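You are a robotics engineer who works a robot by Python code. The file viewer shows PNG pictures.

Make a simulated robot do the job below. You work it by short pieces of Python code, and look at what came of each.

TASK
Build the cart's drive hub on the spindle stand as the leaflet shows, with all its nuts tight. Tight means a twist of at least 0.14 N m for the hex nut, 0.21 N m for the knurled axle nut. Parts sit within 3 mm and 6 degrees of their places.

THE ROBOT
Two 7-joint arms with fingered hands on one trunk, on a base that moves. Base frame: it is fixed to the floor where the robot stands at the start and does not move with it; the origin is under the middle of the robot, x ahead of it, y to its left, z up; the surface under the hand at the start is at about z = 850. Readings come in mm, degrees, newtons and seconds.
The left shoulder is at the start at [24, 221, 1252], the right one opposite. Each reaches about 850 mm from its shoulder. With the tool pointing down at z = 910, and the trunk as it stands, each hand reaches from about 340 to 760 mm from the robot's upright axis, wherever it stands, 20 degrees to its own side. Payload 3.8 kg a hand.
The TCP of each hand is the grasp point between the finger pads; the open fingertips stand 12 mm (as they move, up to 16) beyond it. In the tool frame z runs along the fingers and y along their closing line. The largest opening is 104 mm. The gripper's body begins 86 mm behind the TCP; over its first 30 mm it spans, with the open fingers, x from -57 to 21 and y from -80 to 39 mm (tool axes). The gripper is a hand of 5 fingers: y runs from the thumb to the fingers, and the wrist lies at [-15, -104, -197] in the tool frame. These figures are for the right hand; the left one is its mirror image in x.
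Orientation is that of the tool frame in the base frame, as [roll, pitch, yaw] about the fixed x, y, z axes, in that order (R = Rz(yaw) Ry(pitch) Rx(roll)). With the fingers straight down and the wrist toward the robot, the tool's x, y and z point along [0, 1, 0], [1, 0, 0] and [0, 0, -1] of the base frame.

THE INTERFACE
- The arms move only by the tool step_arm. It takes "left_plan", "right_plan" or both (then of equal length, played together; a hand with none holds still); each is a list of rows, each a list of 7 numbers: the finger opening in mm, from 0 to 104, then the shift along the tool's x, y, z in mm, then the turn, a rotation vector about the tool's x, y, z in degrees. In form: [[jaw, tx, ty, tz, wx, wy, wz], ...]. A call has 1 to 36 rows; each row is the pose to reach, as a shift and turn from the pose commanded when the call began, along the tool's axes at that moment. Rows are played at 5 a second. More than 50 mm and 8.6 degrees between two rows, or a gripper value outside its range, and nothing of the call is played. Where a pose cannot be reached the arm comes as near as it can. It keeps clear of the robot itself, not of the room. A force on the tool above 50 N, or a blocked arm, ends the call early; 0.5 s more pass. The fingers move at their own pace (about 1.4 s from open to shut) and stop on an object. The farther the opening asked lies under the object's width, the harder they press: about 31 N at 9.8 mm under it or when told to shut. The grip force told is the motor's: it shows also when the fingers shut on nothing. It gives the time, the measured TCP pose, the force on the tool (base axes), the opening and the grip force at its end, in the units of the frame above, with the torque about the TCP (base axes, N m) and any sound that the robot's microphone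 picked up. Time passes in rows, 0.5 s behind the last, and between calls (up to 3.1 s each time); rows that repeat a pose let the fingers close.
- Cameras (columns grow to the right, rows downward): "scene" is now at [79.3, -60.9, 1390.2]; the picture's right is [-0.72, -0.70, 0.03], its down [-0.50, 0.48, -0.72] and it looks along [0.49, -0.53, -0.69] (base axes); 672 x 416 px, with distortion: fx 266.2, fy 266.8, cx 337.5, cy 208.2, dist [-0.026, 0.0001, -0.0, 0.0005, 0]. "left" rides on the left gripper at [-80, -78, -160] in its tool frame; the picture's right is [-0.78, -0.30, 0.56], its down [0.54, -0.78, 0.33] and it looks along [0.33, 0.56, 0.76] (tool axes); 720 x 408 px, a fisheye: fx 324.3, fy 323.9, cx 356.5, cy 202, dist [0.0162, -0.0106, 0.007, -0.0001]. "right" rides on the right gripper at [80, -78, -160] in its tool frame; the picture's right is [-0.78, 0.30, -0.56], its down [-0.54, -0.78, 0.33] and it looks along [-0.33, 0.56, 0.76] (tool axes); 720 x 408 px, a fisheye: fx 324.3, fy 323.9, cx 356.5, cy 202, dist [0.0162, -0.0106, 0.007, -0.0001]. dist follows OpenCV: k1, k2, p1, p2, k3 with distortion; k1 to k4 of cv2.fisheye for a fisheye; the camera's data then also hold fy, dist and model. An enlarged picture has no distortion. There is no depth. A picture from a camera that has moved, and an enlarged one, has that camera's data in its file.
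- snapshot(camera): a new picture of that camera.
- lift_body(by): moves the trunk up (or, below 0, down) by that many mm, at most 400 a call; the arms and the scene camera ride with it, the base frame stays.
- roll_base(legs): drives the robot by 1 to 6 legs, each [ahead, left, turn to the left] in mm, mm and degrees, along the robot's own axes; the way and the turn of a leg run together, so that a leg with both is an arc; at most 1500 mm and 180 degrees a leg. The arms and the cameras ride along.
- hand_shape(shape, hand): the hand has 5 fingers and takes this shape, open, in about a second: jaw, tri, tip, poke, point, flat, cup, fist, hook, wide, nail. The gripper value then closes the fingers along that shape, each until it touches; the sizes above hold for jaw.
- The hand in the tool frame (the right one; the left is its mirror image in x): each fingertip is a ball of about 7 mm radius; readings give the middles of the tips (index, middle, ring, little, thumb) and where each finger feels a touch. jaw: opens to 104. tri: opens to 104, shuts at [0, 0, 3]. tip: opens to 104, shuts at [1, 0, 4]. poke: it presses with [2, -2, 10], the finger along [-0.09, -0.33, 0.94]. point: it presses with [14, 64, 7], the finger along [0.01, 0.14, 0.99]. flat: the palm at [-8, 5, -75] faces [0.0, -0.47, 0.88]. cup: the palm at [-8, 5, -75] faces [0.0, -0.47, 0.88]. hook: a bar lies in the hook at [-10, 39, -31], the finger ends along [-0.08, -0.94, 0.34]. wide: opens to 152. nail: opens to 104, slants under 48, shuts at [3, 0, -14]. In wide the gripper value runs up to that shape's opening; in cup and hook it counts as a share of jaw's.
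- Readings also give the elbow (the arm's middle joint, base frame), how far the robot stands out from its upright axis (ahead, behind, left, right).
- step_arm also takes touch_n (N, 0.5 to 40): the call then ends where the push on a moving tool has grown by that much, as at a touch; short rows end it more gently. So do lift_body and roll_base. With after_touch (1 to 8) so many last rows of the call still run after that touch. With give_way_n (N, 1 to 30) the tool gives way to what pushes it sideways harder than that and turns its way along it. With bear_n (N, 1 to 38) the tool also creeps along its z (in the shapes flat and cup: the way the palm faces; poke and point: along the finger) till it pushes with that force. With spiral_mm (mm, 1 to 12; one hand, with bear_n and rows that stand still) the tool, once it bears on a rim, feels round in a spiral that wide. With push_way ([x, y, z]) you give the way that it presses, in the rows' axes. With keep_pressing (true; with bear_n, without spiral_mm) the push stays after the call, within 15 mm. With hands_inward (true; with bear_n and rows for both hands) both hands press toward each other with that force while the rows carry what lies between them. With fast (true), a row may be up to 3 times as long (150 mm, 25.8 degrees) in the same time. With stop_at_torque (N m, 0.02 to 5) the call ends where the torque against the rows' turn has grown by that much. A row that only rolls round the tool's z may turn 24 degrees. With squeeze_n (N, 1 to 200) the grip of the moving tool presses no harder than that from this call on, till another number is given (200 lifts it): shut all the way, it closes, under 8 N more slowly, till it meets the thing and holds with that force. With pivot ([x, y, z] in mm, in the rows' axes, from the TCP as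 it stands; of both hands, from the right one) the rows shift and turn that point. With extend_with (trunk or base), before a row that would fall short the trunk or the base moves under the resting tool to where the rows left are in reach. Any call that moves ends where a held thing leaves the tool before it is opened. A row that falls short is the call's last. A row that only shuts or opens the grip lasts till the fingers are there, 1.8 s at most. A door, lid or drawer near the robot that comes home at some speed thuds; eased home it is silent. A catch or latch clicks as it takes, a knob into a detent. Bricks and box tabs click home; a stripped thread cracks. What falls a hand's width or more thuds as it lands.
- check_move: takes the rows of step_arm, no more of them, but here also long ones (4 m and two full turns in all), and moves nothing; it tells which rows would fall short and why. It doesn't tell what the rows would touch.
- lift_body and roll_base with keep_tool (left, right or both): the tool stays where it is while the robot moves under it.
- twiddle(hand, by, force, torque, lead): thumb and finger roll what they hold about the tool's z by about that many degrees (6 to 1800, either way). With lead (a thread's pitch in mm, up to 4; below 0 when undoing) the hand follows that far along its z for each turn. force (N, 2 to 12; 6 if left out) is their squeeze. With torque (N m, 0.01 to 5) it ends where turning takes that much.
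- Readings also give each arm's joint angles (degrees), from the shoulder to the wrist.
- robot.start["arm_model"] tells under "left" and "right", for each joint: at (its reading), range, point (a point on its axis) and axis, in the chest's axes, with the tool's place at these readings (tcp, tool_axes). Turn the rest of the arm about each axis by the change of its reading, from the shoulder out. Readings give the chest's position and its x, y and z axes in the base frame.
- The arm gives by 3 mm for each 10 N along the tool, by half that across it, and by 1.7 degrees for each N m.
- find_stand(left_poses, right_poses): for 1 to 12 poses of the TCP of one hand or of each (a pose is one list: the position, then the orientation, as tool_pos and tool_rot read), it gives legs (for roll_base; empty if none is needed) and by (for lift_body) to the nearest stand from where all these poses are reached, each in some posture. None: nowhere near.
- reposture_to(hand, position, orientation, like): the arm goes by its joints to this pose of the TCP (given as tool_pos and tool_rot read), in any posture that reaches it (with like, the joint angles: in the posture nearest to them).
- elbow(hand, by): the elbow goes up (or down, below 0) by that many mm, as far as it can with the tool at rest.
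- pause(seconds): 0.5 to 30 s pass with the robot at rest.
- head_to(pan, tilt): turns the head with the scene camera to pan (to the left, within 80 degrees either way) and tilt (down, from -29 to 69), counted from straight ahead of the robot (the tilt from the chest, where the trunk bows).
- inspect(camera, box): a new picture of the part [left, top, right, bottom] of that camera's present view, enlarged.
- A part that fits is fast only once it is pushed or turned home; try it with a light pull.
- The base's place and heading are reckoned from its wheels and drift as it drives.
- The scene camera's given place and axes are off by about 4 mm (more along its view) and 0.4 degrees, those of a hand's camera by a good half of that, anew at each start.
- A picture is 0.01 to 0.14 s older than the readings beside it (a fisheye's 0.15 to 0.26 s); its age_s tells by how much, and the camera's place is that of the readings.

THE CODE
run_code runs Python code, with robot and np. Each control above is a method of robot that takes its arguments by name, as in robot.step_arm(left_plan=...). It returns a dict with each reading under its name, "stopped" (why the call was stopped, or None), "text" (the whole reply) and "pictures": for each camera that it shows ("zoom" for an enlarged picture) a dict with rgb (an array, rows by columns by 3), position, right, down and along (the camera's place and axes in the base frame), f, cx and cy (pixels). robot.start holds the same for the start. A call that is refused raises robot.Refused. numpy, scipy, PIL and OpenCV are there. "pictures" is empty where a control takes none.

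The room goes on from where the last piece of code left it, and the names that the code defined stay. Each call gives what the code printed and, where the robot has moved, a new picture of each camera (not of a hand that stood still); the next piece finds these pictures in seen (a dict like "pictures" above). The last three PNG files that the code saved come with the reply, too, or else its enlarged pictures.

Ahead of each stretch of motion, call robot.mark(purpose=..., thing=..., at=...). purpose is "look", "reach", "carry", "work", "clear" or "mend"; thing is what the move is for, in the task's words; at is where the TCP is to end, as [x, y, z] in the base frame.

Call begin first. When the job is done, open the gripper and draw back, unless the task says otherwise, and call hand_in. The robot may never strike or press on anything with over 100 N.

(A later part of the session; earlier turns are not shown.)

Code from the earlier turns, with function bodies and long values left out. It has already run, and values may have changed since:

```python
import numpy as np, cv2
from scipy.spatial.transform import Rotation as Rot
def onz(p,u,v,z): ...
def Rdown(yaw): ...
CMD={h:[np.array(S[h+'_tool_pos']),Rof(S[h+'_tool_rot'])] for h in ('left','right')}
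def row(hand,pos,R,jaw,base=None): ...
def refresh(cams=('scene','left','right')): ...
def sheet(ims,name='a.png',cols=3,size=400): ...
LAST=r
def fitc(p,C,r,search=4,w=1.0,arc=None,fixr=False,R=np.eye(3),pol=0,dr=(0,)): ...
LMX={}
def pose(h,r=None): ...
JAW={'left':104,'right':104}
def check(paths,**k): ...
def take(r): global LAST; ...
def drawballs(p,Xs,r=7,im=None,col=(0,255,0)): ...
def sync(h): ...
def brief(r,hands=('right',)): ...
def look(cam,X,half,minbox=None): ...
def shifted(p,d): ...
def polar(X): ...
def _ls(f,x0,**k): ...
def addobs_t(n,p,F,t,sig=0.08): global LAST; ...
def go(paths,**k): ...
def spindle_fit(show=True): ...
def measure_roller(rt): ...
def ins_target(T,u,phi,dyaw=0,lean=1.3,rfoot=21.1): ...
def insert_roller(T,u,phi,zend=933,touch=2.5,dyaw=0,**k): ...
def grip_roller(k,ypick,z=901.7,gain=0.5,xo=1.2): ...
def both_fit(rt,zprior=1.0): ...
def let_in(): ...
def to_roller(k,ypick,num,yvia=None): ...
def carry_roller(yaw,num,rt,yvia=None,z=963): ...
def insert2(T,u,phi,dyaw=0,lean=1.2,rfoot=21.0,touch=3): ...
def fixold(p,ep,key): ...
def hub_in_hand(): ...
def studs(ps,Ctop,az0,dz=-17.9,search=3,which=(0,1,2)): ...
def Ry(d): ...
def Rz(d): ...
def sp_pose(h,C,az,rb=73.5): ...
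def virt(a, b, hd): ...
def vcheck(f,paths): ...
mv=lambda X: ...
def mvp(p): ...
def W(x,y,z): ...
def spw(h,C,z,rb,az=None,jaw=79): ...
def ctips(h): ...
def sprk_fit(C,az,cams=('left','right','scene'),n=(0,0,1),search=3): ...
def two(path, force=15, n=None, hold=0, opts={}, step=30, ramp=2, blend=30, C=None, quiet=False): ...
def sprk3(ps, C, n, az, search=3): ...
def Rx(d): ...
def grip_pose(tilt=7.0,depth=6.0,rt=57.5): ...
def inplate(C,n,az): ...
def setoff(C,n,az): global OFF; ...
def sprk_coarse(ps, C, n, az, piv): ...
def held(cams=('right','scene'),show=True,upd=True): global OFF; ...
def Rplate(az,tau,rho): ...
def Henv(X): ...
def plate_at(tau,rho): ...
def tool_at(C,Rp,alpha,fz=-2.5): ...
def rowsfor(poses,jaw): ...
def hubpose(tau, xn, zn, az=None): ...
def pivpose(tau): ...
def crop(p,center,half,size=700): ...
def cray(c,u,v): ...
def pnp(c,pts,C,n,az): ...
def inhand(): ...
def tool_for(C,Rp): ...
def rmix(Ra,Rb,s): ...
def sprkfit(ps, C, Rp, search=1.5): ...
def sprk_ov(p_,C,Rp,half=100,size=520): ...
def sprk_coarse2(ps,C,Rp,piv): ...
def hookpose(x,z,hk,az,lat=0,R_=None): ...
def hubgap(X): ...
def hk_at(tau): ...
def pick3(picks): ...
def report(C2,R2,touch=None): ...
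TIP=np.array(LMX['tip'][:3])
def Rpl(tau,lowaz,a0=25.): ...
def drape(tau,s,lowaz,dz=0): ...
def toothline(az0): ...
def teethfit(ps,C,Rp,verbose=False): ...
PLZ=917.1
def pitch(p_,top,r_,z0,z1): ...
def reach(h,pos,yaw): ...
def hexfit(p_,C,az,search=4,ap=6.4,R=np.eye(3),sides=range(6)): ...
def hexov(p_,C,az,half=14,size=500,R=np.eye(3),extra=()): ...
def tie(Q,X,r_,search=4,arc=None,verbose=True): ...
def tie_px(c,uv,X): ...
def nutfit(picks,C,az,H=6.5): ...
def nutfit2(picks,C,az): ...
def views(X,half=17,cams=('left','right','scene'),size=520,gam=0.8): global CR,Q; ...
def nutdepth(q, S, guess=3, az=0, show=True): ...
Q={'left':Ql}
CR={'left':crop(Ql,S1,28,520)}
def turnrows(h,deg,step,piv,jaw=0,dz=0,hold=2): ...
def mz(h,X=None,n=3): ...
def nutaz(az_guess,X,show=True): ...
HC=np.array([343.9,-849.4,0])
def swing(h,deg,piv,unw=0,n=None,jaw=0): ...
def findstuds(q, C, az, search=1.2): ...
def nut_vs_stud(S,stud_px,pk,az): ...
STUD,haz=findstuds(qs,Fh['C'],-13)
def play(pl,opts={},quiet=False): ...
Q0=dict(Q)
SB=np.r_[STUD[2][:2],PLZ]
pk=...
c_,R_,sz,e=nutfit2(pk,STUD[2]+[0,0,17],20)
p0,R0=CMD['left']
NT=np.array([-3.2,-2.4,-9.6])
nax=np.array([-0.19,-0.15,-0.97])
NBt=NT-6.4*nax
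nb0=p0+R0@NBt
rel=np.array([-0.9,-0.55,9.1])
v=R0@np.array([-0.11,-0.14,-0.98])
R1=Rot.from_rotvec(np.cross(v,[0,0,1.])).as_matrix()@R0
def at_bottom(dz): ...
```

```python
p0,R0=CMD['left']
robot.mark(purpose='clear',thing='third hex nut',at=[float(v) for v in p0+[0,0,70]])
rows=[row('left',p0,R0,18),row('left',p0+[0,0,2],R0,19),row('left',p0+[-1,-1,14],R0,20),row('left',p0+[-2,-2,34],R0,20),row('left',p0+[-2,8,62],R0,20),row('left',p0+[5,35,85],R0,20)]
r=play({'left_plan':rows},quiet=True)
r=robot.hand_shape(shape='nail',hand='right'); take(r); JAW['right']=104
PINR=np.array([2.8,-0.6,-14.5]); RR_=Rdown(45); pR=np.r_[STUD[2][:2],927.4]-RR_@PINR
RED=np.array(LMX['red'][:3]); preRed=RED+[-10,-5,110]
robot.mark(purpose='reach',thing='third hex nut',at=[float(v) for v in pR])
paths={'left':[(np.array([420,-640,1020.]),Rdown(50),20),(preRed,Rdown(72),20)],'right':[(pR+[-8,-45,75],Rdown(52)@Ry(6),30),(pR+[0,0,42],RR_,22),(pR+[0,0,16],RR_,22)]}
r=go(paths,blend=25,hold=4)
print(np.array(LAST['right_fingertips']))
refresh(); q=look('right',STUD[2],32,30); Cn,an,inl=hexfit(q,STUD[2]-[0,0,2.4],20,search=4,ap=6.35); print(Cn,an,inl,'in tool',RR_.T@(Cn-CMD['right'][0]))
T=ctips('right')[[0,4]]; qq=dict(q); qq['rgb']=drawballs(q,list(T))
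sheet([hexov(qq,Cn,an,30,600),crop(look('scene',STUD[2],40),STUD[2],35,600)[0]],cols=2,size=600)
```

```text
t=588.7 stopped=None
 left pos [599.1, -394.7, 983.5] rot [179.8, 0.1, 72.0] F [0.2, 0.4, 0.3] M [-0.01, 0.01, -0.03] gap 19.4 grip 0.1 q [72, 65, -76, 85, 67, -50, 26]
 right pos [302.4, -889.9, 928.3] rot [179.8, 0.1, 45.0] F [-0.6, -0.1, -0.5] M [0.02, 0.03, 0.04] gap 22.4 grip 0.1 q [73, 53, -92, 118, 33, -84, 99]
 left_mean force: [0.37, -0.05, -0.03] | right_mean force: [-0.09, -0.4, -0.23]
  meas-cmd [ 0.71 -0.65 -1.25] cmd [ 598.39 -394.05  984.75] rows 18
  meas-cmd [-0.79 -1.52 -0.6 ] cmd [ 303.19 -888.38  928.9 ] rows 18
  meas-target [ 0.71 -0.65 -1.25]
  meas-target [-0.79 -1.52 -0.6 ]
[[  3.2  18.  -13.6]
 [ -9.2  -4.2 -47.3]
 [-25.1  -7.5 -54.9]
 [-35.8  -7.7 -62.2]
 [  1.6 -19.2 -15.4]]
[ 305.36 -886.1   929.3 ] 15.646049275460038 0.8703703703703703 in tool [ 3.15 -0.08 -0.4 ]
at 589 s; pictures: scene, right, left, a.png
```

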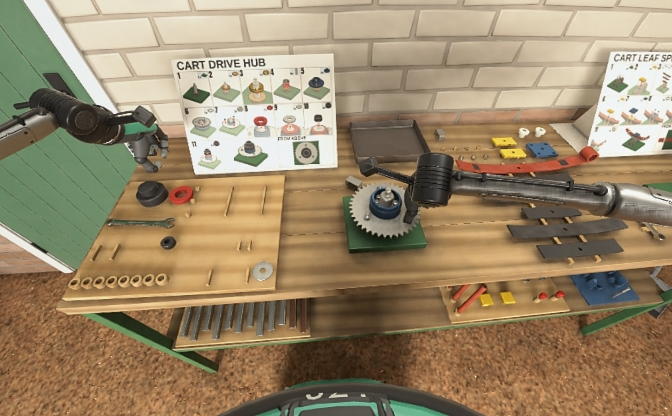

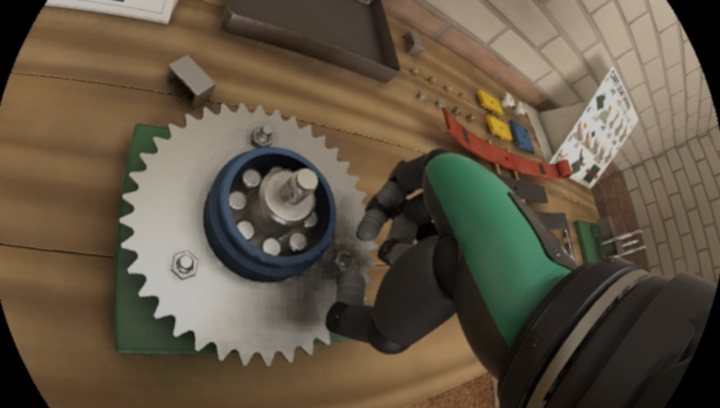

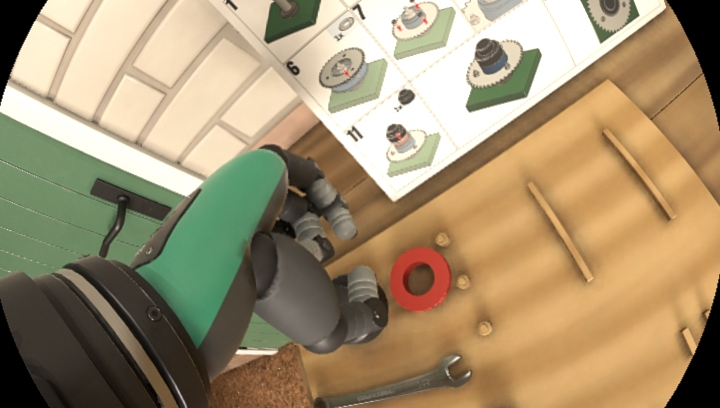

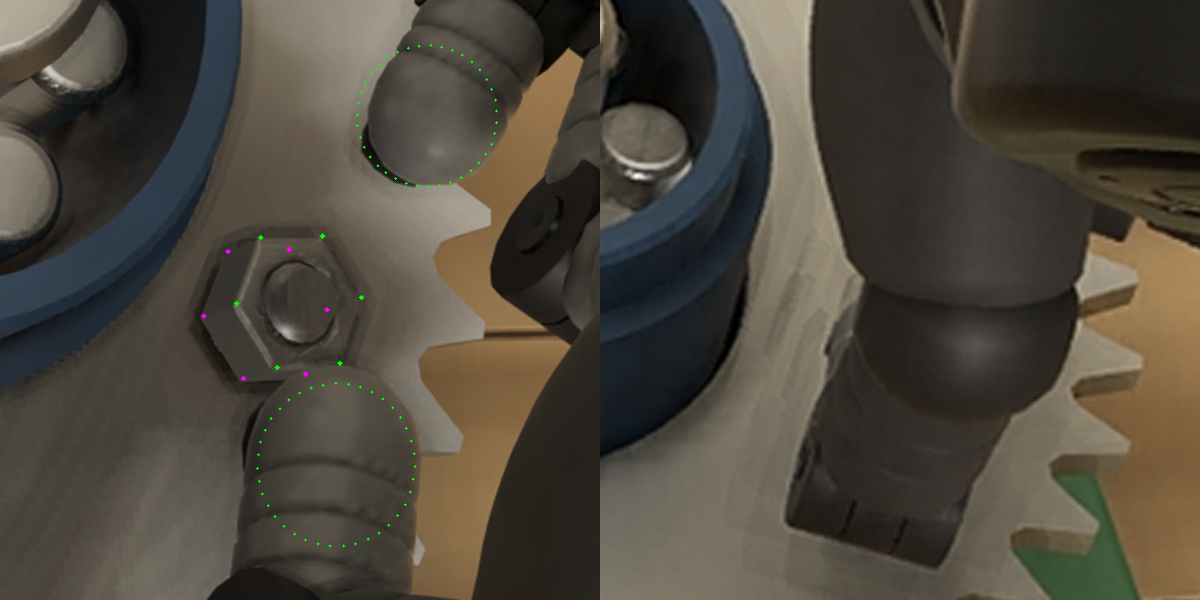

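```python
pT=np.r_[Cn[:2],927.4]-RR_@PINR
robot.mark(purpose='work',thing='third hex nut, screwed down',at=[float(v) for v in pT])
r=go({'right':[(pT,RR_,21)]},step=6,ramp=1,hold=2,opts=dict(touch_n=3))
p0=CMD['right'][0]
r=play({'right_plan':[row('right',p0,RR_,0),row('right',p0-[0,0,0.9],RR_,0)]},opts=dict(squeeze_n=6)); print(np.array(LAST['right_fingertips'])[[0,4]])
if LAST['right_finger_gap']>5:
    r=robot.twiddle(hand='right',by=900,force=6,lead=0.05); take(r); brief(r,['right']); sync('right')
refresh(); Q2=look('right',STUD[2]-[0,0,3],22,30)
try:
    d2,a2,Ch2,im2=nutdepth(Q2,STUD[2],6); print('stud above nut %.2f az %.1f'%(d2,a2),Ch2)
except Exception as e: print(e); im2=crop(Q2,STUD[2]-[0,0,6],16,520)[0]
sheet([im2],size=520,cols=1)
```

```text
t=590.1 stopped=None
 right pos [302.4, -889.4, 912.4] rot [179.8, 0.2, 45.0] F [-0.4, -0.6, 0.0] M [-0.02, 0.02, -0.01] gap 22.4 grip 0.1 q [71, 52, -93, 117, 32, -83, 100]
 left_mean force: [-0.11, -0.05, -0.19] | right_mean force: [0.14, 0.01, 0.07]
  meas-cmd [-1.41 -0.9  -0.5 ] cmd [ 303.81 -888.5   912.9 ] rows 6
  meas-target [-1.41 -0.9  -0.5 ]
t=592.0 stopped=None
 right pos [304.2, -887.7, 911.1] rot [179.8, 0.0, 45.1] F [-1.2, 0.9, 2.3] M [-0.02, -0.02, 0.03] gap 8.1 grip 5.9 q [71, 52, -93, 116, 32, -83, 100]
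 right_touch: [[1.8, 6.3, -13.9], -, -, -, [3.8, -7.8, -15.1]]
  meas-cmd [ 0.39  0.8  -0.9 ] cmd [ 303.81 -888.5   912.  ] rows 2
[[  4.3   9.2 -13.6]
 [  1.7 -14.4 -14.6]]
t=641.6 stopped=it turns too hard, or the strokes slip, at about 0.58 N m
 right pos [306.1, -888.4, 910.8] rot [179.7, 0.1, 45.1] F [1.7, 2.0, 1.8] M [-0.04, 0.02, 0.02] gap 15.2 grip 0.2 q [71, 52, -93, 116, 32, -83, 100]
 right_touch: [[10.0, 14.7, -6.8], -, -, -, -] | fingers rolled: 896.0 | strokes: 25 | stopped: it turns too hard, or the strokes slip, at about 0.58 N m
stud above nut 6.13 az -5.1 [ 308.12 -889.41  925.7 ]
at 643 s; pictures: scene, right, a.png
```

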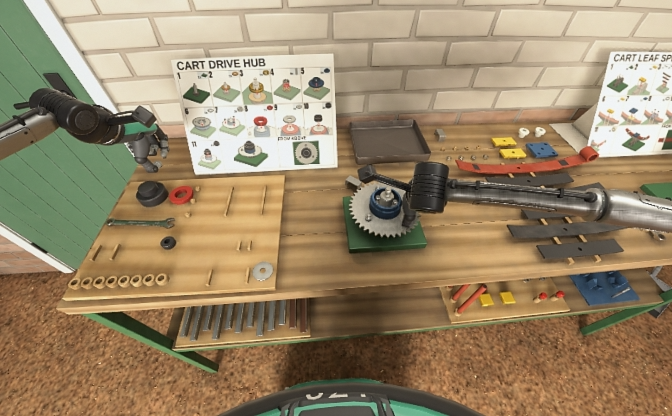

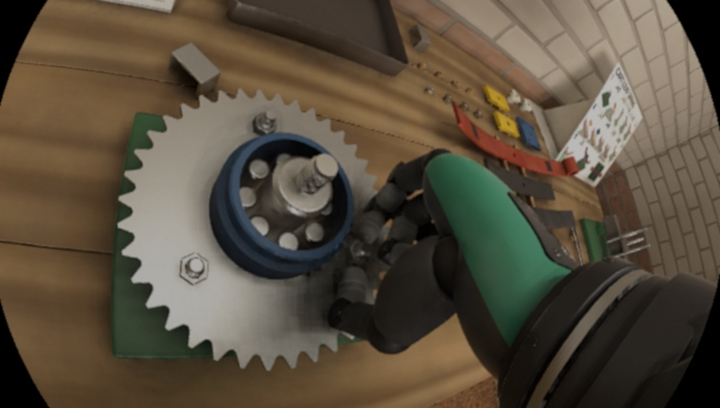

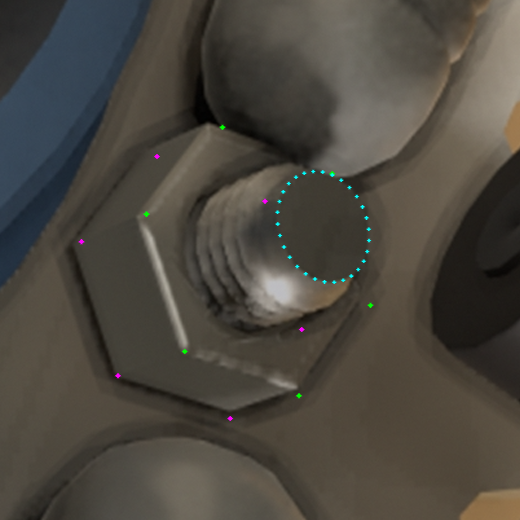

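```python
brief(LAST,('right',)); print(pose('right'), ctips('right'))
print(STUD, HC, PINR)
views(np.array([308.1,-889.4,925]),half=22)
```

```text
t=641.6 stopped=it turns too hard, or the strokes slip, at about 0.58 N m
 right pos [306.1, -888.4, 910.8] rot [179.7, 0.1, 45.1] F [1.7, 2.0, 1.8] M [-0.04, 0.02, 0.02] gap 15.2 grip 0.2 q [71, 52, -93, 116, 32, -83, 100]
 right_touch: [[10.0, 14.7, -6.8], -, -, -, -] | fingers rolled: 896.0 | strokes: 25 | stopped: it turns too hard, or the strokes slip, at about 0.58 N m
(array([ 306.1, -888.4,  910.8]), array([[ 0.71,  0.71,  0.  ],
       [ 0.71, -0.71, -0.  ],
       [-0.  ,  0.01, -1.  ]])) [[ 318.33 -894.36  923.3 ]
 [ 294.7  -892.75  959.24]
 [ 281.4  -900.24  966.64]
 [ 273.19 -908.71  973.15]
 [ 291.65 -879.33  924.57]]
[array([ 394.88, -860.98,  931.7 ]), array([ 328.17, -795.43,  931.7 ]), array([ 304.75, -885.98,  931.7 ])] [ 343.9 -849.4    0. ] [  2.8  -0.6 -14.5]
at 647 s; pictures: a.png
```

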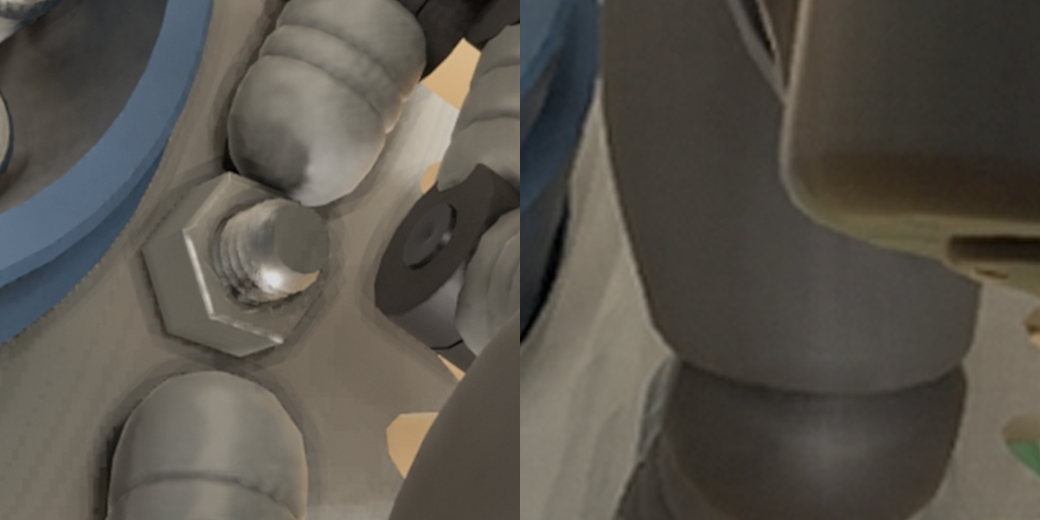

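```python
q=Q['right']; p,R=CMD['right']
S=np.array([308.1,-889.4,931.7])
d,az,C,im=nutdepth(q,S,guess=6.5,az=-5)
print(d,az,C, R.T@(C-p))
for g in (6.0,6.5,7.0,7.5,8.1):
    Ch,ah,inl=hexfit(q,S-[0,0,g],-5,search=3.5,ap=6.35); print(g,Ch,ah,inl,R.T@(Ch-p))
print([R.T@(t-pose('right')[0]) for t in ctips('right')])
sheet([im],size=520,cols=1)
```

```text
6.770300617783875 -3.5274691443057002 [ 308.39 -888.81  925.2 ] [  3.71   2.45 -14.95]
6.0 [ 308.41 -888.42  925.7 ] -3.3323961725668236 0.8518518518518519 [  4.     2.19 -15.45]
6.5 [ 308.39 -888.81  925.2 ] -3.5274691443057002 0.7592592592592593 [  3.71   2.45 -14.95]
7.0 [ 308.37 -889.17  924.7 ] -3.2123307078762484 0.6851851851851852 [  3.44   2.69 -14.44]
7.5 [ 308.36 -889.54  924.2 ] -3.5885630793904193 0.6666666666666666 [  3.16   2.94 -13.94]
8.1 [ 308.33 -889.98  923.6 ] -3.72393776879379 0.6851851851851852 [  2.83   3.23 -13.34]
[array([  4.4 ,  12.93, -12.45]), array([-11.2 ,  -4.77, -48.45]), array([-25.9 ,  -8.87, -55.85]), array([-37.7 ,  -8.67, -62.35]), array([ -3.8 , -16.57, -13.85])]
at 647 s; pictures: a.png
```

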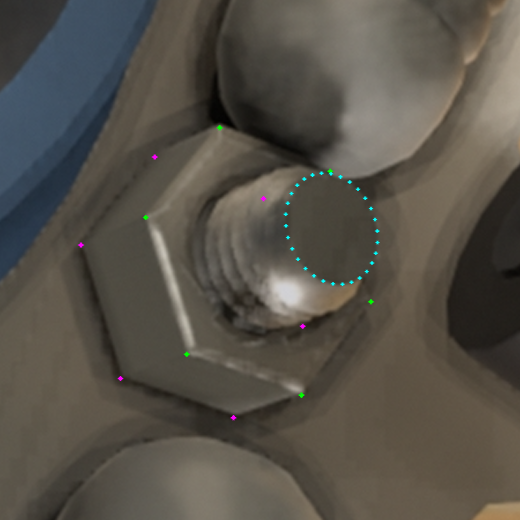

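```python
p,R=CMD['right']
tgt=p+R@np.array([0.7,2.9,-0.8])
robot.mark(purpose='work',thing='third hex nut',at=tgt.round(1).tolist())
rw=row('right',tgt,R,19,CMD['right'])
r=play({'right_plan':[rw]*3})
views(np.array([308.3,-888.8,925]),half=22,cams=('right',))
q=Q['right']; p,R=CMD['right']
d,az,C,im=nutdepth(q,np.array([308.3,-888.8,931.7]),guess=6.5,az=-5); print(d,az,C,R.T@(C-p))
print([ (R.T@(t-pose('right')[0])).round(1) for t in ctips('right')])
```

```text
t=648.3 stopped=None
 right pos [306.9, -890.9, 911.6] rot [179.8, 0.0, 45.0] F [-0.3, -0.7, 0.4] M [-0.01, -0.04, -0.03] gap 19.8 grip 0.1 q [71, 52, -93, 116, 32, -83, 100]
 left_mean force: [-0.26, 0.1, 0.05] | right_mean force: [-0.45, -0.22, 1.27]
  meas-cmd [0.28 0.41 0.54] cmd [ 306.62 -891.31  911.06] rows 3
6.814997530688946 -3.9893070116716114 [ 308.54 -889.06  925.2 ] [  2.93  -0.17 -14.14]
[array([  2.5,  16.5, -13.4]), array([ -8.2,  -3.7, -46.9]), array([-25.7,  -7.6, -54. ]), array([-37.5,  -8.2, -60.8]), array([  2.9, -16.7, -13.3])]
at 649 s; pictures: scene, a.png
```

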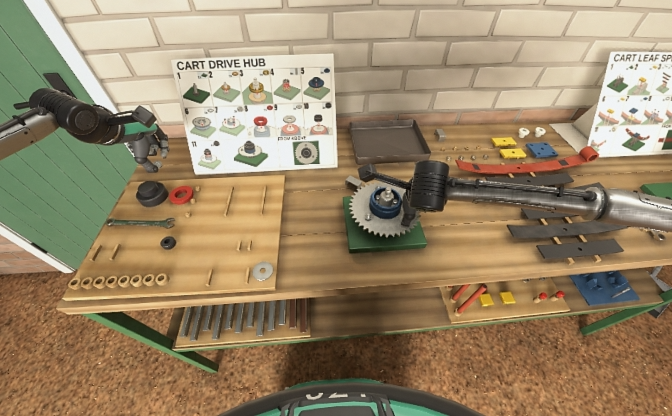

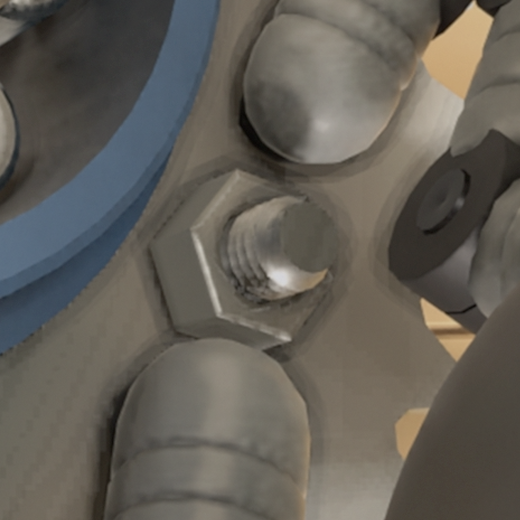

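```python
robot.mark(purpose='work',thing='third hex nut',at=CMD['right'][0].round(1).tolist())
r=robot.twiddle(hand='right',by=600,force=6,lead=0.05); take(r); brief(r,('right',))
old=CMD['right'][0].copy(); sync('right'); print(CMD['right'][0]-old)
views(np.array([308.3,-888.8,925]),half=22,cams=('right',))
q=Q['right']; p,R=CMD['right']
d,az,C,im=nutdepth(q,np.array([308.3,-888.8,931.7]),guess=7.5,az=-5); print(d,az,C,R.T@(C-p))
```

```text
t=677.9 stopped=None
 right pos [307.6, -891.4, 910.8] rot [179.8, 0.1, 45.0] F [-0.7, -0.2, 0.2] M [0.01, -0.01, 0.01] gap 14.2 grip 0.1 q [71, 52, -93, 116, 32, -83, 100]
 left_mean force: [0.01, -0.01, -0.04] | right_mean force: [-0.28, -0.64, 1.1] | fingers rolled: 602.0 | strokes: 13
[0.05 0.17 0.1 ]
8.004445835830515 -12.951008684736191 [ 308.21 -891.57  924.2 ] [  0.77   1.44 -13.03]
at 678 s; pictures: scene, right, a.png
```

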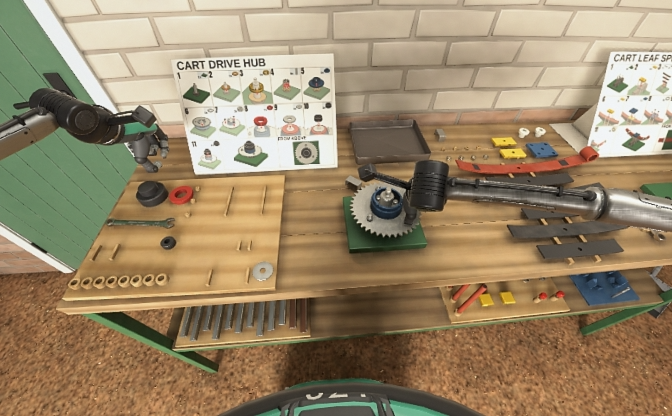

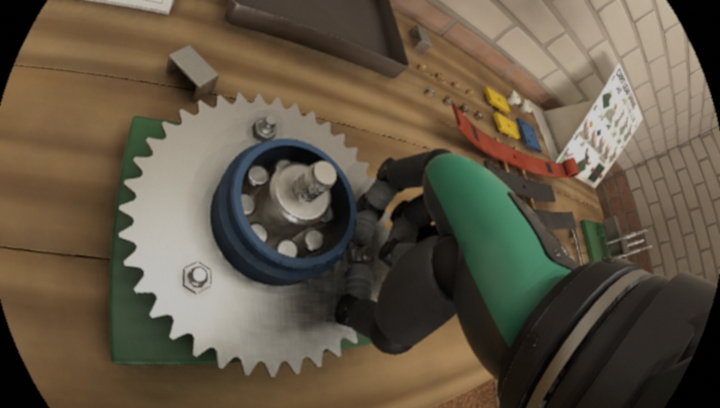

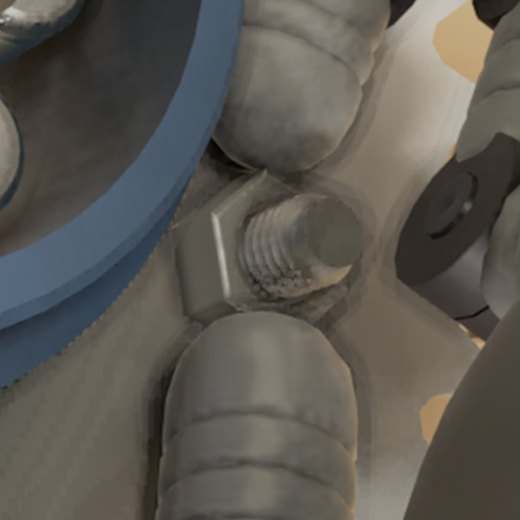

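```python
r=robot.twiddle(hand='right',by=360,force=6,lead=0.05); take(r); brief(r,('right',))
old=CMD['right'][0].copy(); sync('right'); print(CMD['right'][0]-old)
views(np.array([308.3,-891,925]),half=22,cams=('right',))
q=Q['right']; p,R=CMD['right']
d,az,C,im=nutdepth(q,np.array([308.3,-891,931.7]),guess=8,az=-5); print(d,az,C,R.T@(C-p))
sheet([CR['right'][0],im],size=520,cols=2)
```

```text
t=692.5 stopped=it turns too hard, or the strokes slip, at about 0.24 N m
 right pos [302.6, -897.0, 910.2] rot [179.4, -0.7, 44.9] F [-0.8, -1.8, 2.9] M [0.03, -0.05, -0.04] gap 22.0 grip 0.2 q [70, 54, -92, 117, 31, -82, 100]
 left_mean force: [0.06, 0.13, 0.06] | right_mean force: [-2.18, -1.85, 4.04] | right_touch: [[5.3, 16.8, -7.6], -, -, -, [-1.0, -20.6, -8.2]] | fingers rolled: 85.0 | strokes: 2 | stopped: it turns too hard, or the strokes slip, at about 0.24 N m
[-4.1  -5.88 -1.91]
9.342841757094131 -21.080417684919286 [ 306.61 -894.57  923.7 ] [  4.68   1.23 -14.4 ]
at 694 s; pictures: scene, right, a.png
```

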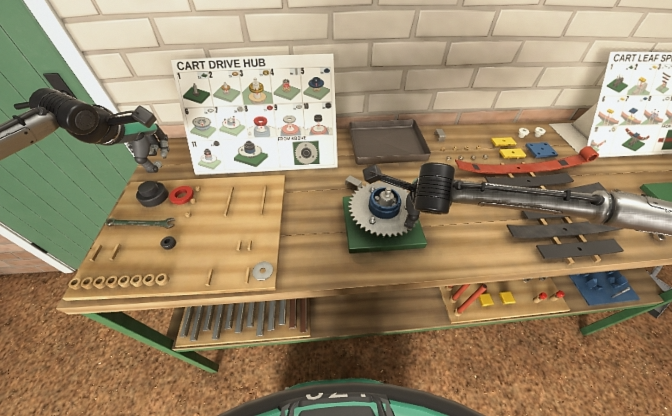

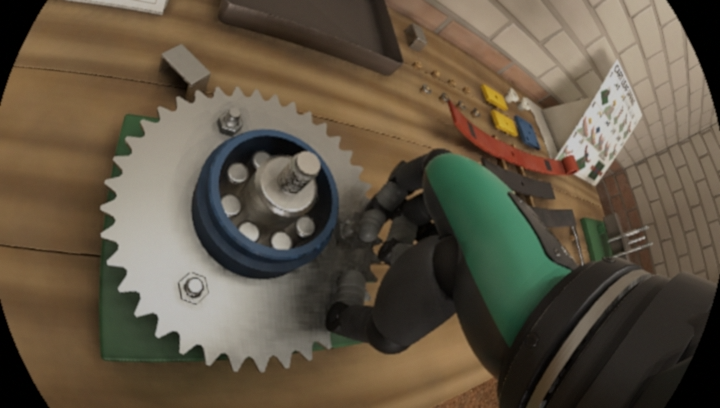

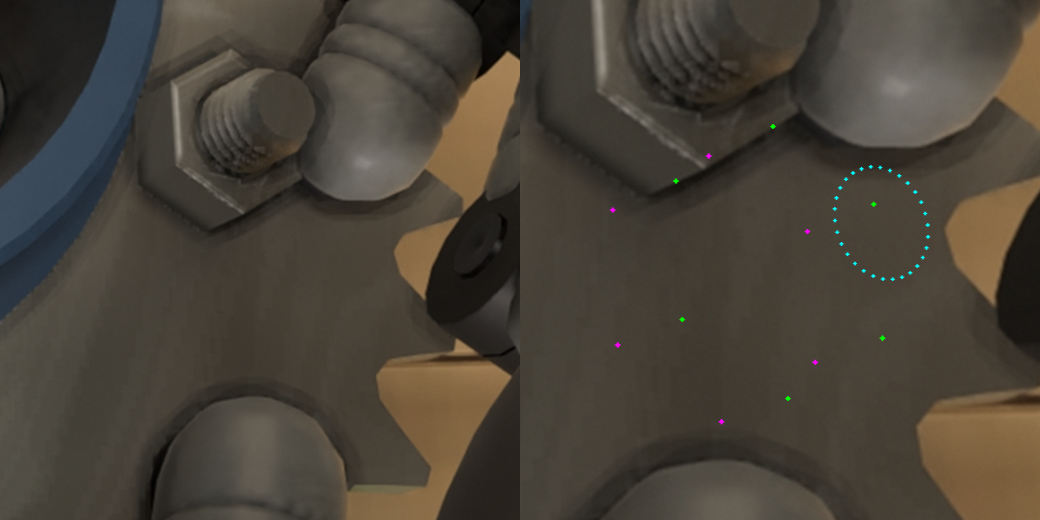

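```python
q=Q['right']; p,R=CMD['right']
im,M=CR['right']
X=onz(cray(Q['right'],M,(235,130)) if False else None,923.6) if False else None
```

```text
at 694 s; pictures: none, as the robot has not moved
```

```python
o,d=cray('right',238,128); X=o+d*(923.6-o[2])/d[2]; print(X)
views(X,half=22,cams=('right',))
q=Q['right']; p,R=CMD['right']
d,az,C,im=nutdepth(q,np.r_[X[:2],931.7],guess=8,az=-5); print(d,az,C,R.T@(C-p))
Ch,ah,inl=hexfit(q,X,0,search=3.5,ap=6.35); print(Ch,ah,inl,R.T@(Ch-p), 'stud az',np.degrees(np.arctan2(*(Ch-HC)[1::-1])), np.hypot(*(Ch-HC)[:2]))
print(CMD['right'][0],pose('right')[0],[ (R.T@(t-pose('right')[0])).round(1) for t in ctips('right')])
sheet([CR['right'][0],im],size=520,cols=2)
```

```text
[ 319.72 -894.68  923.6 ]
4.790394900437894 -25.102734598846084 [ 323.23 -896.95  923.7 ] [ 14.79  14.64 -14.22]
[ 323.58 -896.72  923.6 ] -28.606558921218657 0.5370370370370371 [ 15.2   14.73 -14.11] stud az -113.24124630355938 51.49766101520338
[ 302.58 -897.02  909.25] [ 302.6 -897.   910.2] [array([  3.5,  18.8, -13.3]), array([ -8.7,  -3.9, -46.1]), array([-25.3,  -7.4, -53.9]), array([-37.1,  -9.8, -60.5]), array([  2.7, -19.3, -13.8])]
at 698 s; pictures: a.png
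```

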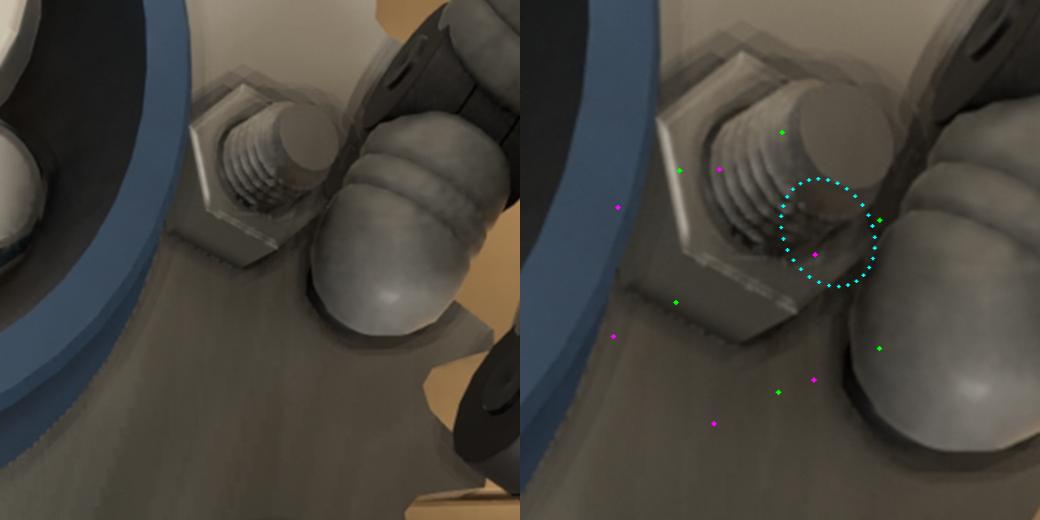

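```python
ims=[]
for i in range(3):
    views(np.array([330,-895,923.6]),half=35,cams=('right',)); ims.append(CR['right'][0])
    r=robot.pause(seconds=1.0); take(r); print(r['time_s'], r.get('right_touch'), r['right_mean force'])
sheet(ims,cols=3,size=520)
```

```text
703.4 [[5.1, 17.5, -7.0], None, None, None, [-1.1, -20.8, -7.5]] [-0.53, -0.95, 3.97]
705.4 None [-0.5, -0.95, 3.93]
707.5 None [-0.91, -1.09, 4.08]
at 708 s; pictures: scene, a.png
```

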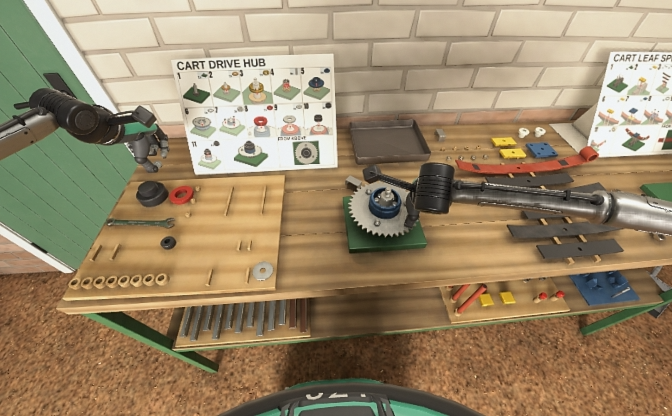

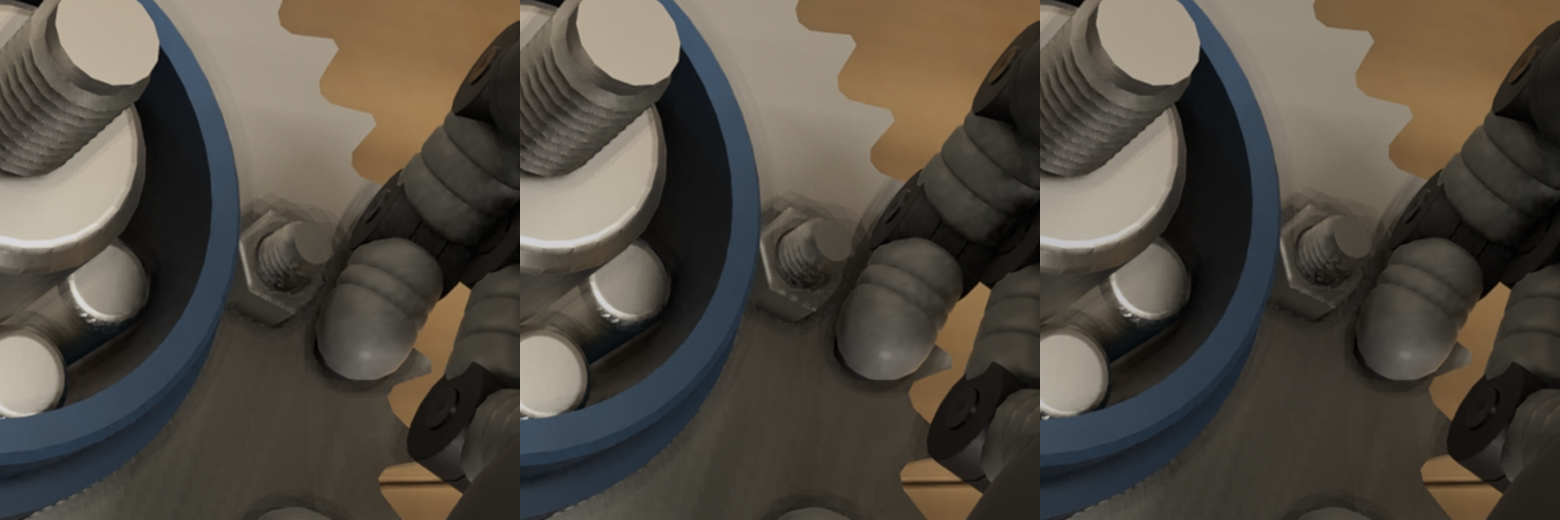

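```python
o,d=cray('right',272,258); X=o+d*(923.6-o[2])/d[2]; print(X)
views(X,half=16,cams=('right',))
q=Q['right']; p,R=CMD['right']
d,az,C,im=nutdepth(q,np.r_[X[:2],931.7],guess=8,az=-5); print(d,az,C,R.T@(C-p))
Ch,ah,inl=hexfit(q,X,0,search=3.5,ap=6.35); print(Ch,ah,inl,R.T@(Ch-p), 'stud az',np.degrees(np.arctan2(*(Ch-HC)[1::-1])), np.hypot(*(Ch-HC)[:2]))
im0=CR['right'][0]
F=fitc(look('right',TIP,20),TIP,4.96,search=4,fixr=True); print('tip',F and F['C'])
Fh=fitc(look('right',np.r_[TIP[:2],949.6],45),np.r_[TIP[:2],949.6],27.8,search=4,fixr=True); print('hub',Fh and (Fh['C'],Fh['inl']))
sheet([im0,im],size=520,cols=2)
```

```text
[ 329.86 -897.02  923.6 ]
7.07525267709073 -2.107210443769655 [ 331.2  -899.38  923.7 ] [ 18.72  21.99 -14.12]
[ 331.23 -899.51  923.6 ] -5.475115641447978 0.7407407407407407 [ 18.65  22.11 -14.02] stud az -104.18559161845867 51.68760347962515
tip [ 343.01 -847.98  977.24]
hub (array([ 343.62, -846.56,  949.6 ]), np.float64(0.6416666666666667))
at 714 s; pictures: a.png
```

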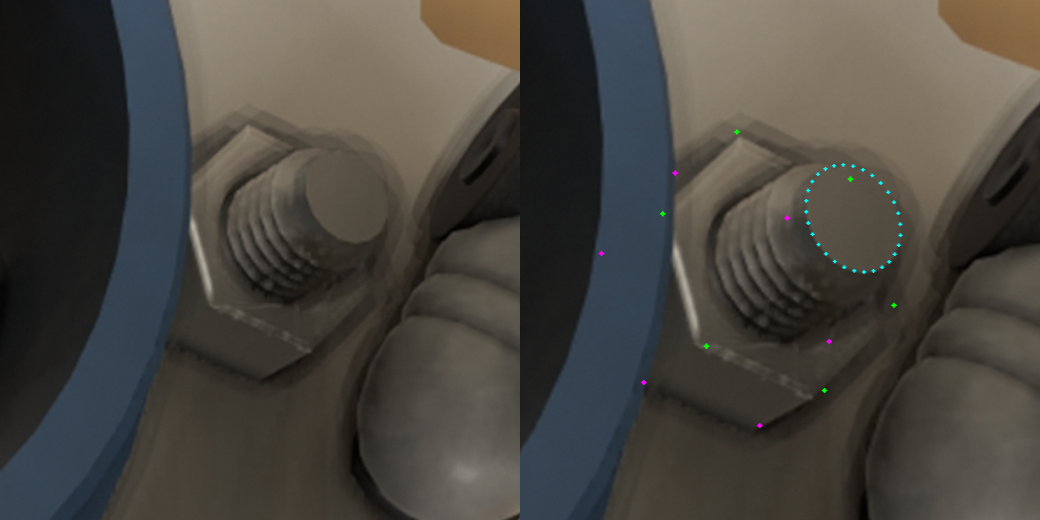

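```python
h='right'; p,R=CMD[h]
NUT=np.array([331.2,-899.4,923.6]); R1=Rdown(56)
T=NUT-R1@PINR; T[2]=912.5
print(T)
path=[(p+[0,0,6],R,22),(p+[0,0,20],R,22),(T+[0,0,17],R1,21),(T+[0,0,6],R1,20),(T,R1,20)]
JAW[h]=22
print(check({h:path}))
```

```text
[ 330.13 -902.06  912.5 ]
4 rows: every row is in reach
True
at 718 s; pictures: scene
```

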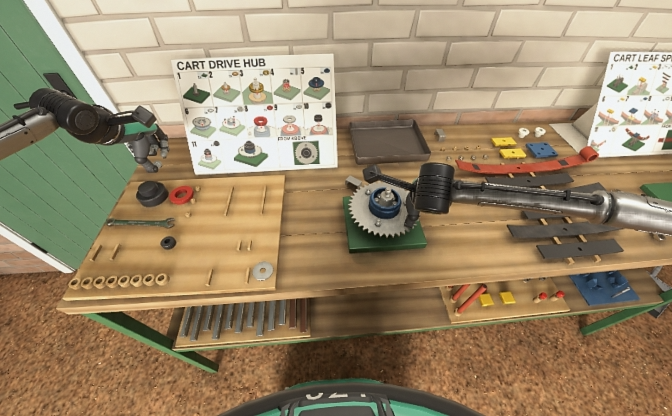

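```python
robot.mark(purpose='reach',thing='third hex nut',at=T.round(1).tolist())
r=go({h:path},step=8,astep=4,blend=5,hold=3)
views(NUT,half=22,cams=('right',))
q=Q['right']; p,R=CMD['right']
Ch,ah,inl=hexfit(q,NUT,-4,search=3.5,ap=6.35); print(Ch,ah,inl,R.T@(Ch-p))
sheet([CR['right'][0],hexov(q,Ch,ah,14,520)],size=520,cols=2)
```

```text
t=720.7 stopped=None
 right pos [330.6, -903.0, 912.7] rot [-179.9, -0.1, 56.3] F [0.2, 0.2, 0.1] M [-0.04, -0.01, -0.01] gap 22.0 grip 0.1 q [71, 54, -91, 112, 33, -72, 86]
 left_mean force: [0.2, -0.01, -0.22] | right_mean force: [-0.22, -0.22, 0.12]
  meas-cmd [ 0.47 -0.94  0.2 ] cmd [ 330.13 -902.06  912.5 ] rows 13
  meas-target [ 0.47 -0.94  0.2 ]
[ 331.92 -899.91  923.6 ] -4.010288443790469 0.7037037037037037 [  2.78   0.29 -11.1 ]
at 721 s; pictures: scene, right, a.png
```

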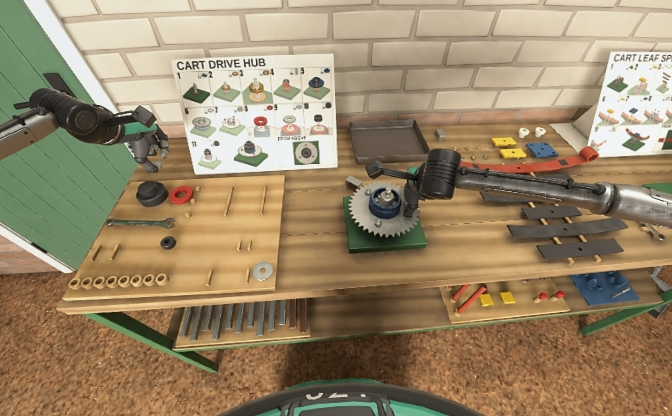

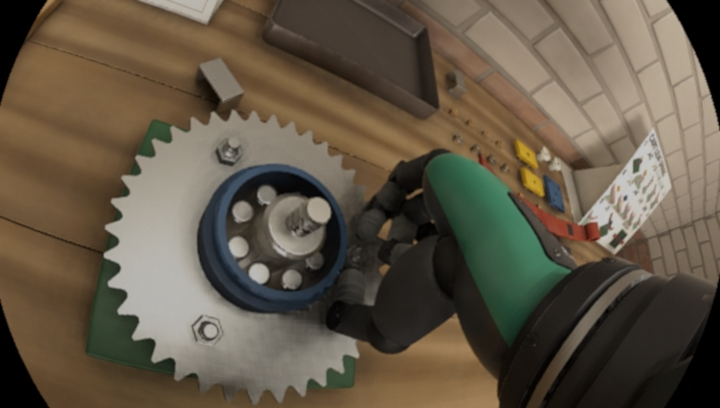

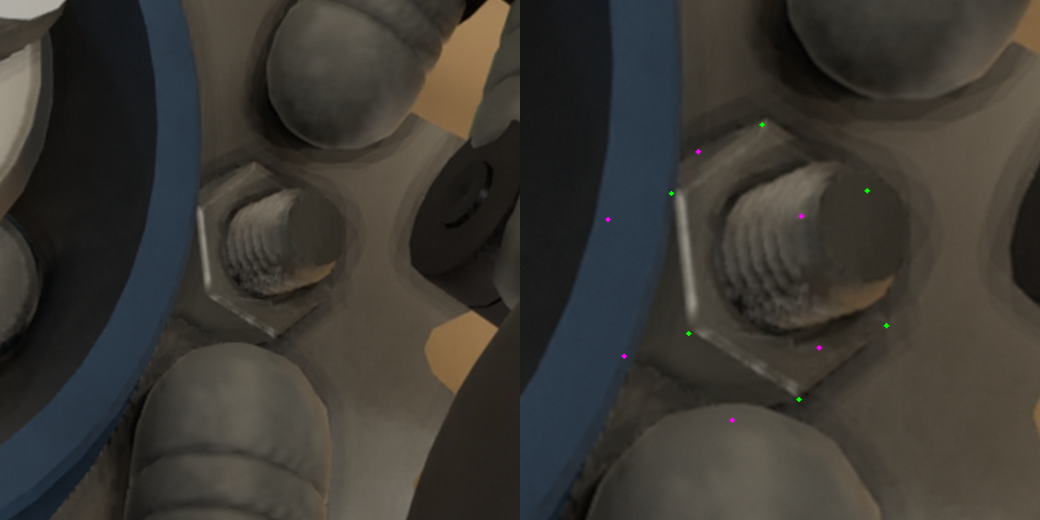

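```python
p,R=CMD[h]
robot.mark(purpose='reach',thing='third hex nut',at=(p+[0,0,-2]).round(1).tolist())
rows=[[22.,0,0.7,0.8*k,0,0,0] for k in range(1,6)]
r=play({'right_plan':rows},{'touch_n':1.5})
views(NUT,half=22,cams=('right',))
q=Q['right']; p,R=CMD['right']
Ch,ah,inl=hexfit(q,NUT,-4,search=3.5,ap=6.35); print(Ch,ah,inl,R.T@(Ch-p))
```

```text
t=722.0 stopped=None
 right pos [331.1, -902.3, 909.9] rot [180.0, -0.1, 56.3] F [-0.4, -0.2, 3.2] M [-0.03, -0.04, 0.01] gap 23.4 grip 0.1 q [71, 53, -91, 112, 33, -72, 86]
 right_touch: [[4.9, 17.8, -6.6], -, -, -, -]
  meas-cmd [0.39 0.15 1.4 ] cmd [ 330.71 -902.45  908.5 ] rows 5
[ 331.88 -898.83  923.6 ] -4.496927494338037 0.8333333333333334 [  3.65  -1.05 -15.1 ]
at 723 s; pictures: scene, a.png
```

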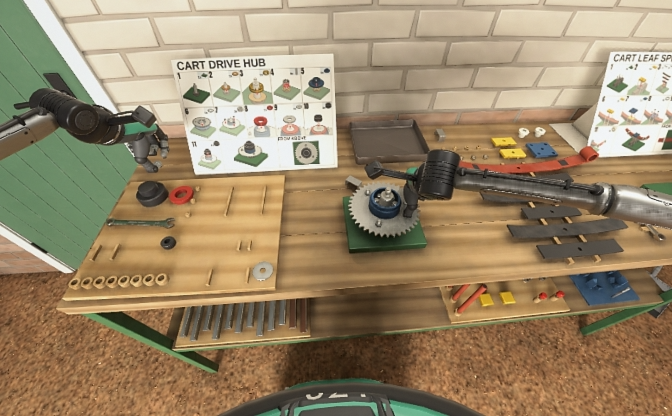

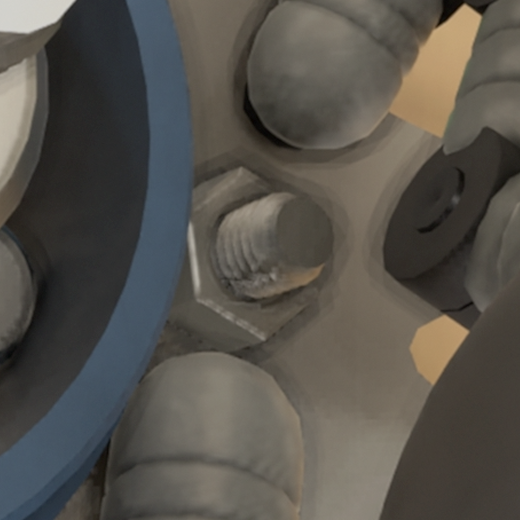

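```python
robot.mark(purpose='work',thing='third hex nut',at=CMD[h][0].round(1).tolist())
r=play({'right_plan':[[0.,0,0,-1.3,0,0,0]]*4},{'squeeze_n':200})
NUT=np.array([331.9,-899.6,921])
print(mz(h,NUT))
p,R=CMD[h]; print([ (R.T@(t-pose('right')[0])).round(1) for t in ctips('right')])
views(NUT+[0,0,2.6],half=22,cams=('right',))
q=Q['right']
Ch,ah,inl=hexfit(q,NUT+[0,0,2.6],-4,search=3.5,ap=6.35); print(Ch,ah,inl,R.T@(Ch-p))
```

```text
t=724.4 stopped=None
 right pos [331.9, -902.7, 912.1] rot [179.8, -0.1, 56.1] F [-2.6, -2.5, 5.5] M [0.02, -0.1, -0.09] gap 10.9 grip 0.1 q [71, 53, -91, 112, 33, -72, 86]
 left_mean force: [-0.05, 0.19, 0.03] | right_mean force: [-0.21, -2.42, 4.21]
  meas-cmd [ 1.19 -0.25  2.3 ] cmd [ 330.71 -902.45  909.8 ] rows 4
[-0.101, 0.011, 0.001]
[array([  2.6,  10.2, -11.5]), array([ -9.8,  -3.9, -54.4]), array([-25.4,  -7.8, -62.5]), array([-36.4,  -7.7, -68.3]), array([  2.1,  -9.8, -14.5])]
[ 331.41 -899.44  923.6 ] -8.577661277046758 0.5925925925925926 [  2.88  -1.11 -13.8 ]
at 726 s; pictures: scene, right, a.png
```

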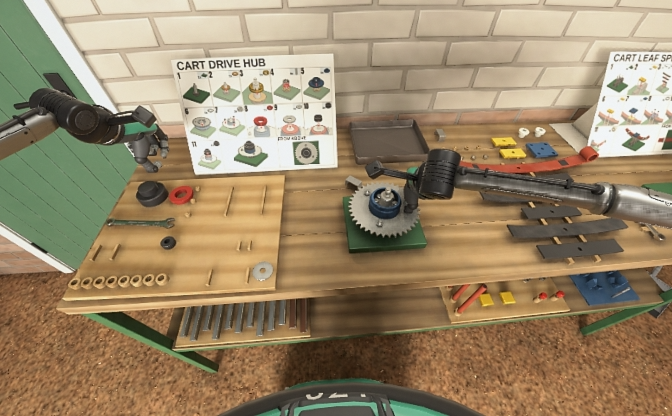

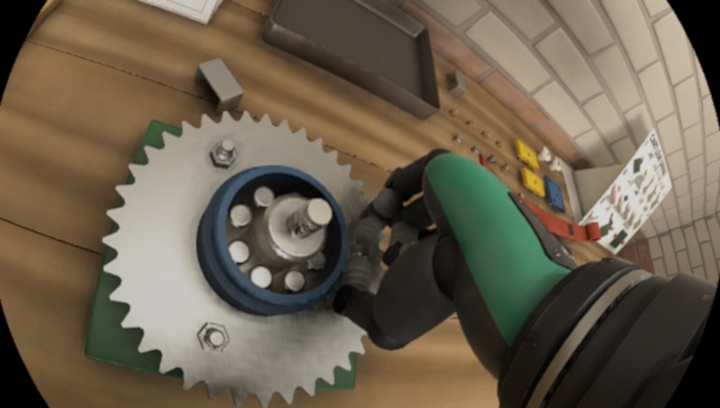

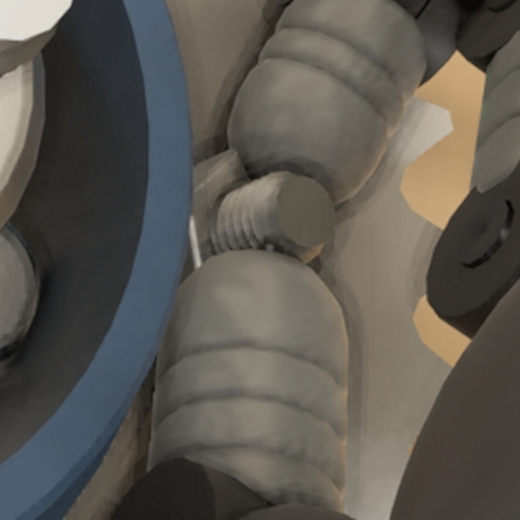

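```python
print(LAST['text'])
views(NUT+[0,0,2.6],half=22,cams=('right','scene'))
```

```text
time_s: 726.1
left_tool_pos: [598.5, -394.8, 983.7]
left_tool_rot: [179.8, 0.1, 72.0]
left_force: [0.1, -0.4, -0.1]
left_mean force: [-0.26, -0.08, 0.05]
left_moment: [-0.04, 0.01, 0.0]
left_finger_gap: 19.4
left_grasp_force: 0.0
left_shape: nail
left_fingertips: [[-2.9, 17.1, -14.1], [8.1, -3.7, -46.5], [25.0, -6.9, -55.4], [36.4, -7.6, -62.0], [-3.1, -17.9, -14.8]]
left_joint angles: [72.0, 64.9, -75.9, 84.9, 66.8, -50.1, 25.6]
left_elbow: [227.5, -171.6, 1215.0]
right_tool_pos: [332.1, -902.8, 911.9]
right_tool_rot: [-179.9, -0.2, 56.3]
right_force: [-0.8, -2.8, 4.3]
right_mean force: [0.47, -2.17, 4.5]
right_moment: [0.02, -0.01, 0.0]
right_finger_gap: 7.7
right_grasp_force: 31.3
right_shape: nail
right_fingertips: [[3.1, 11.5, -13.6], [-9.3, -2.6, -56.5], [-24.9, -6.5, -64.6], [-35.9, -6.4, -70.4], [2.6, -8.5, -16.6]]
right_touch: [[1.5, 8.4, -8.0], -, -, -, [0.6, -5.2, -8.6]]
right_joint angles: [71.0, 53.4, -91.2, 111.6, 33.2, -71.8, 86.3]
right_elbow: [-16.7, -1053.2, 1186.1]
trunk travel left (down, up): [-333.0, 124.0]
robot x, y, heading: [-77.5, -569.7, -17.8]
stands out: [648.0, 337.0, 538.0, 504.0]
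chest position: [-94.3, -565.6, 1261.0]
chest axes: [[0.9492, -0.3117, -0.0419], [0.312, 0.9501, 0.0002], [0.0397, -0.0132, 0.9991]]
head pan, tilt: [-3.0, 48.0]
at 726 s; pictures: a.png
```

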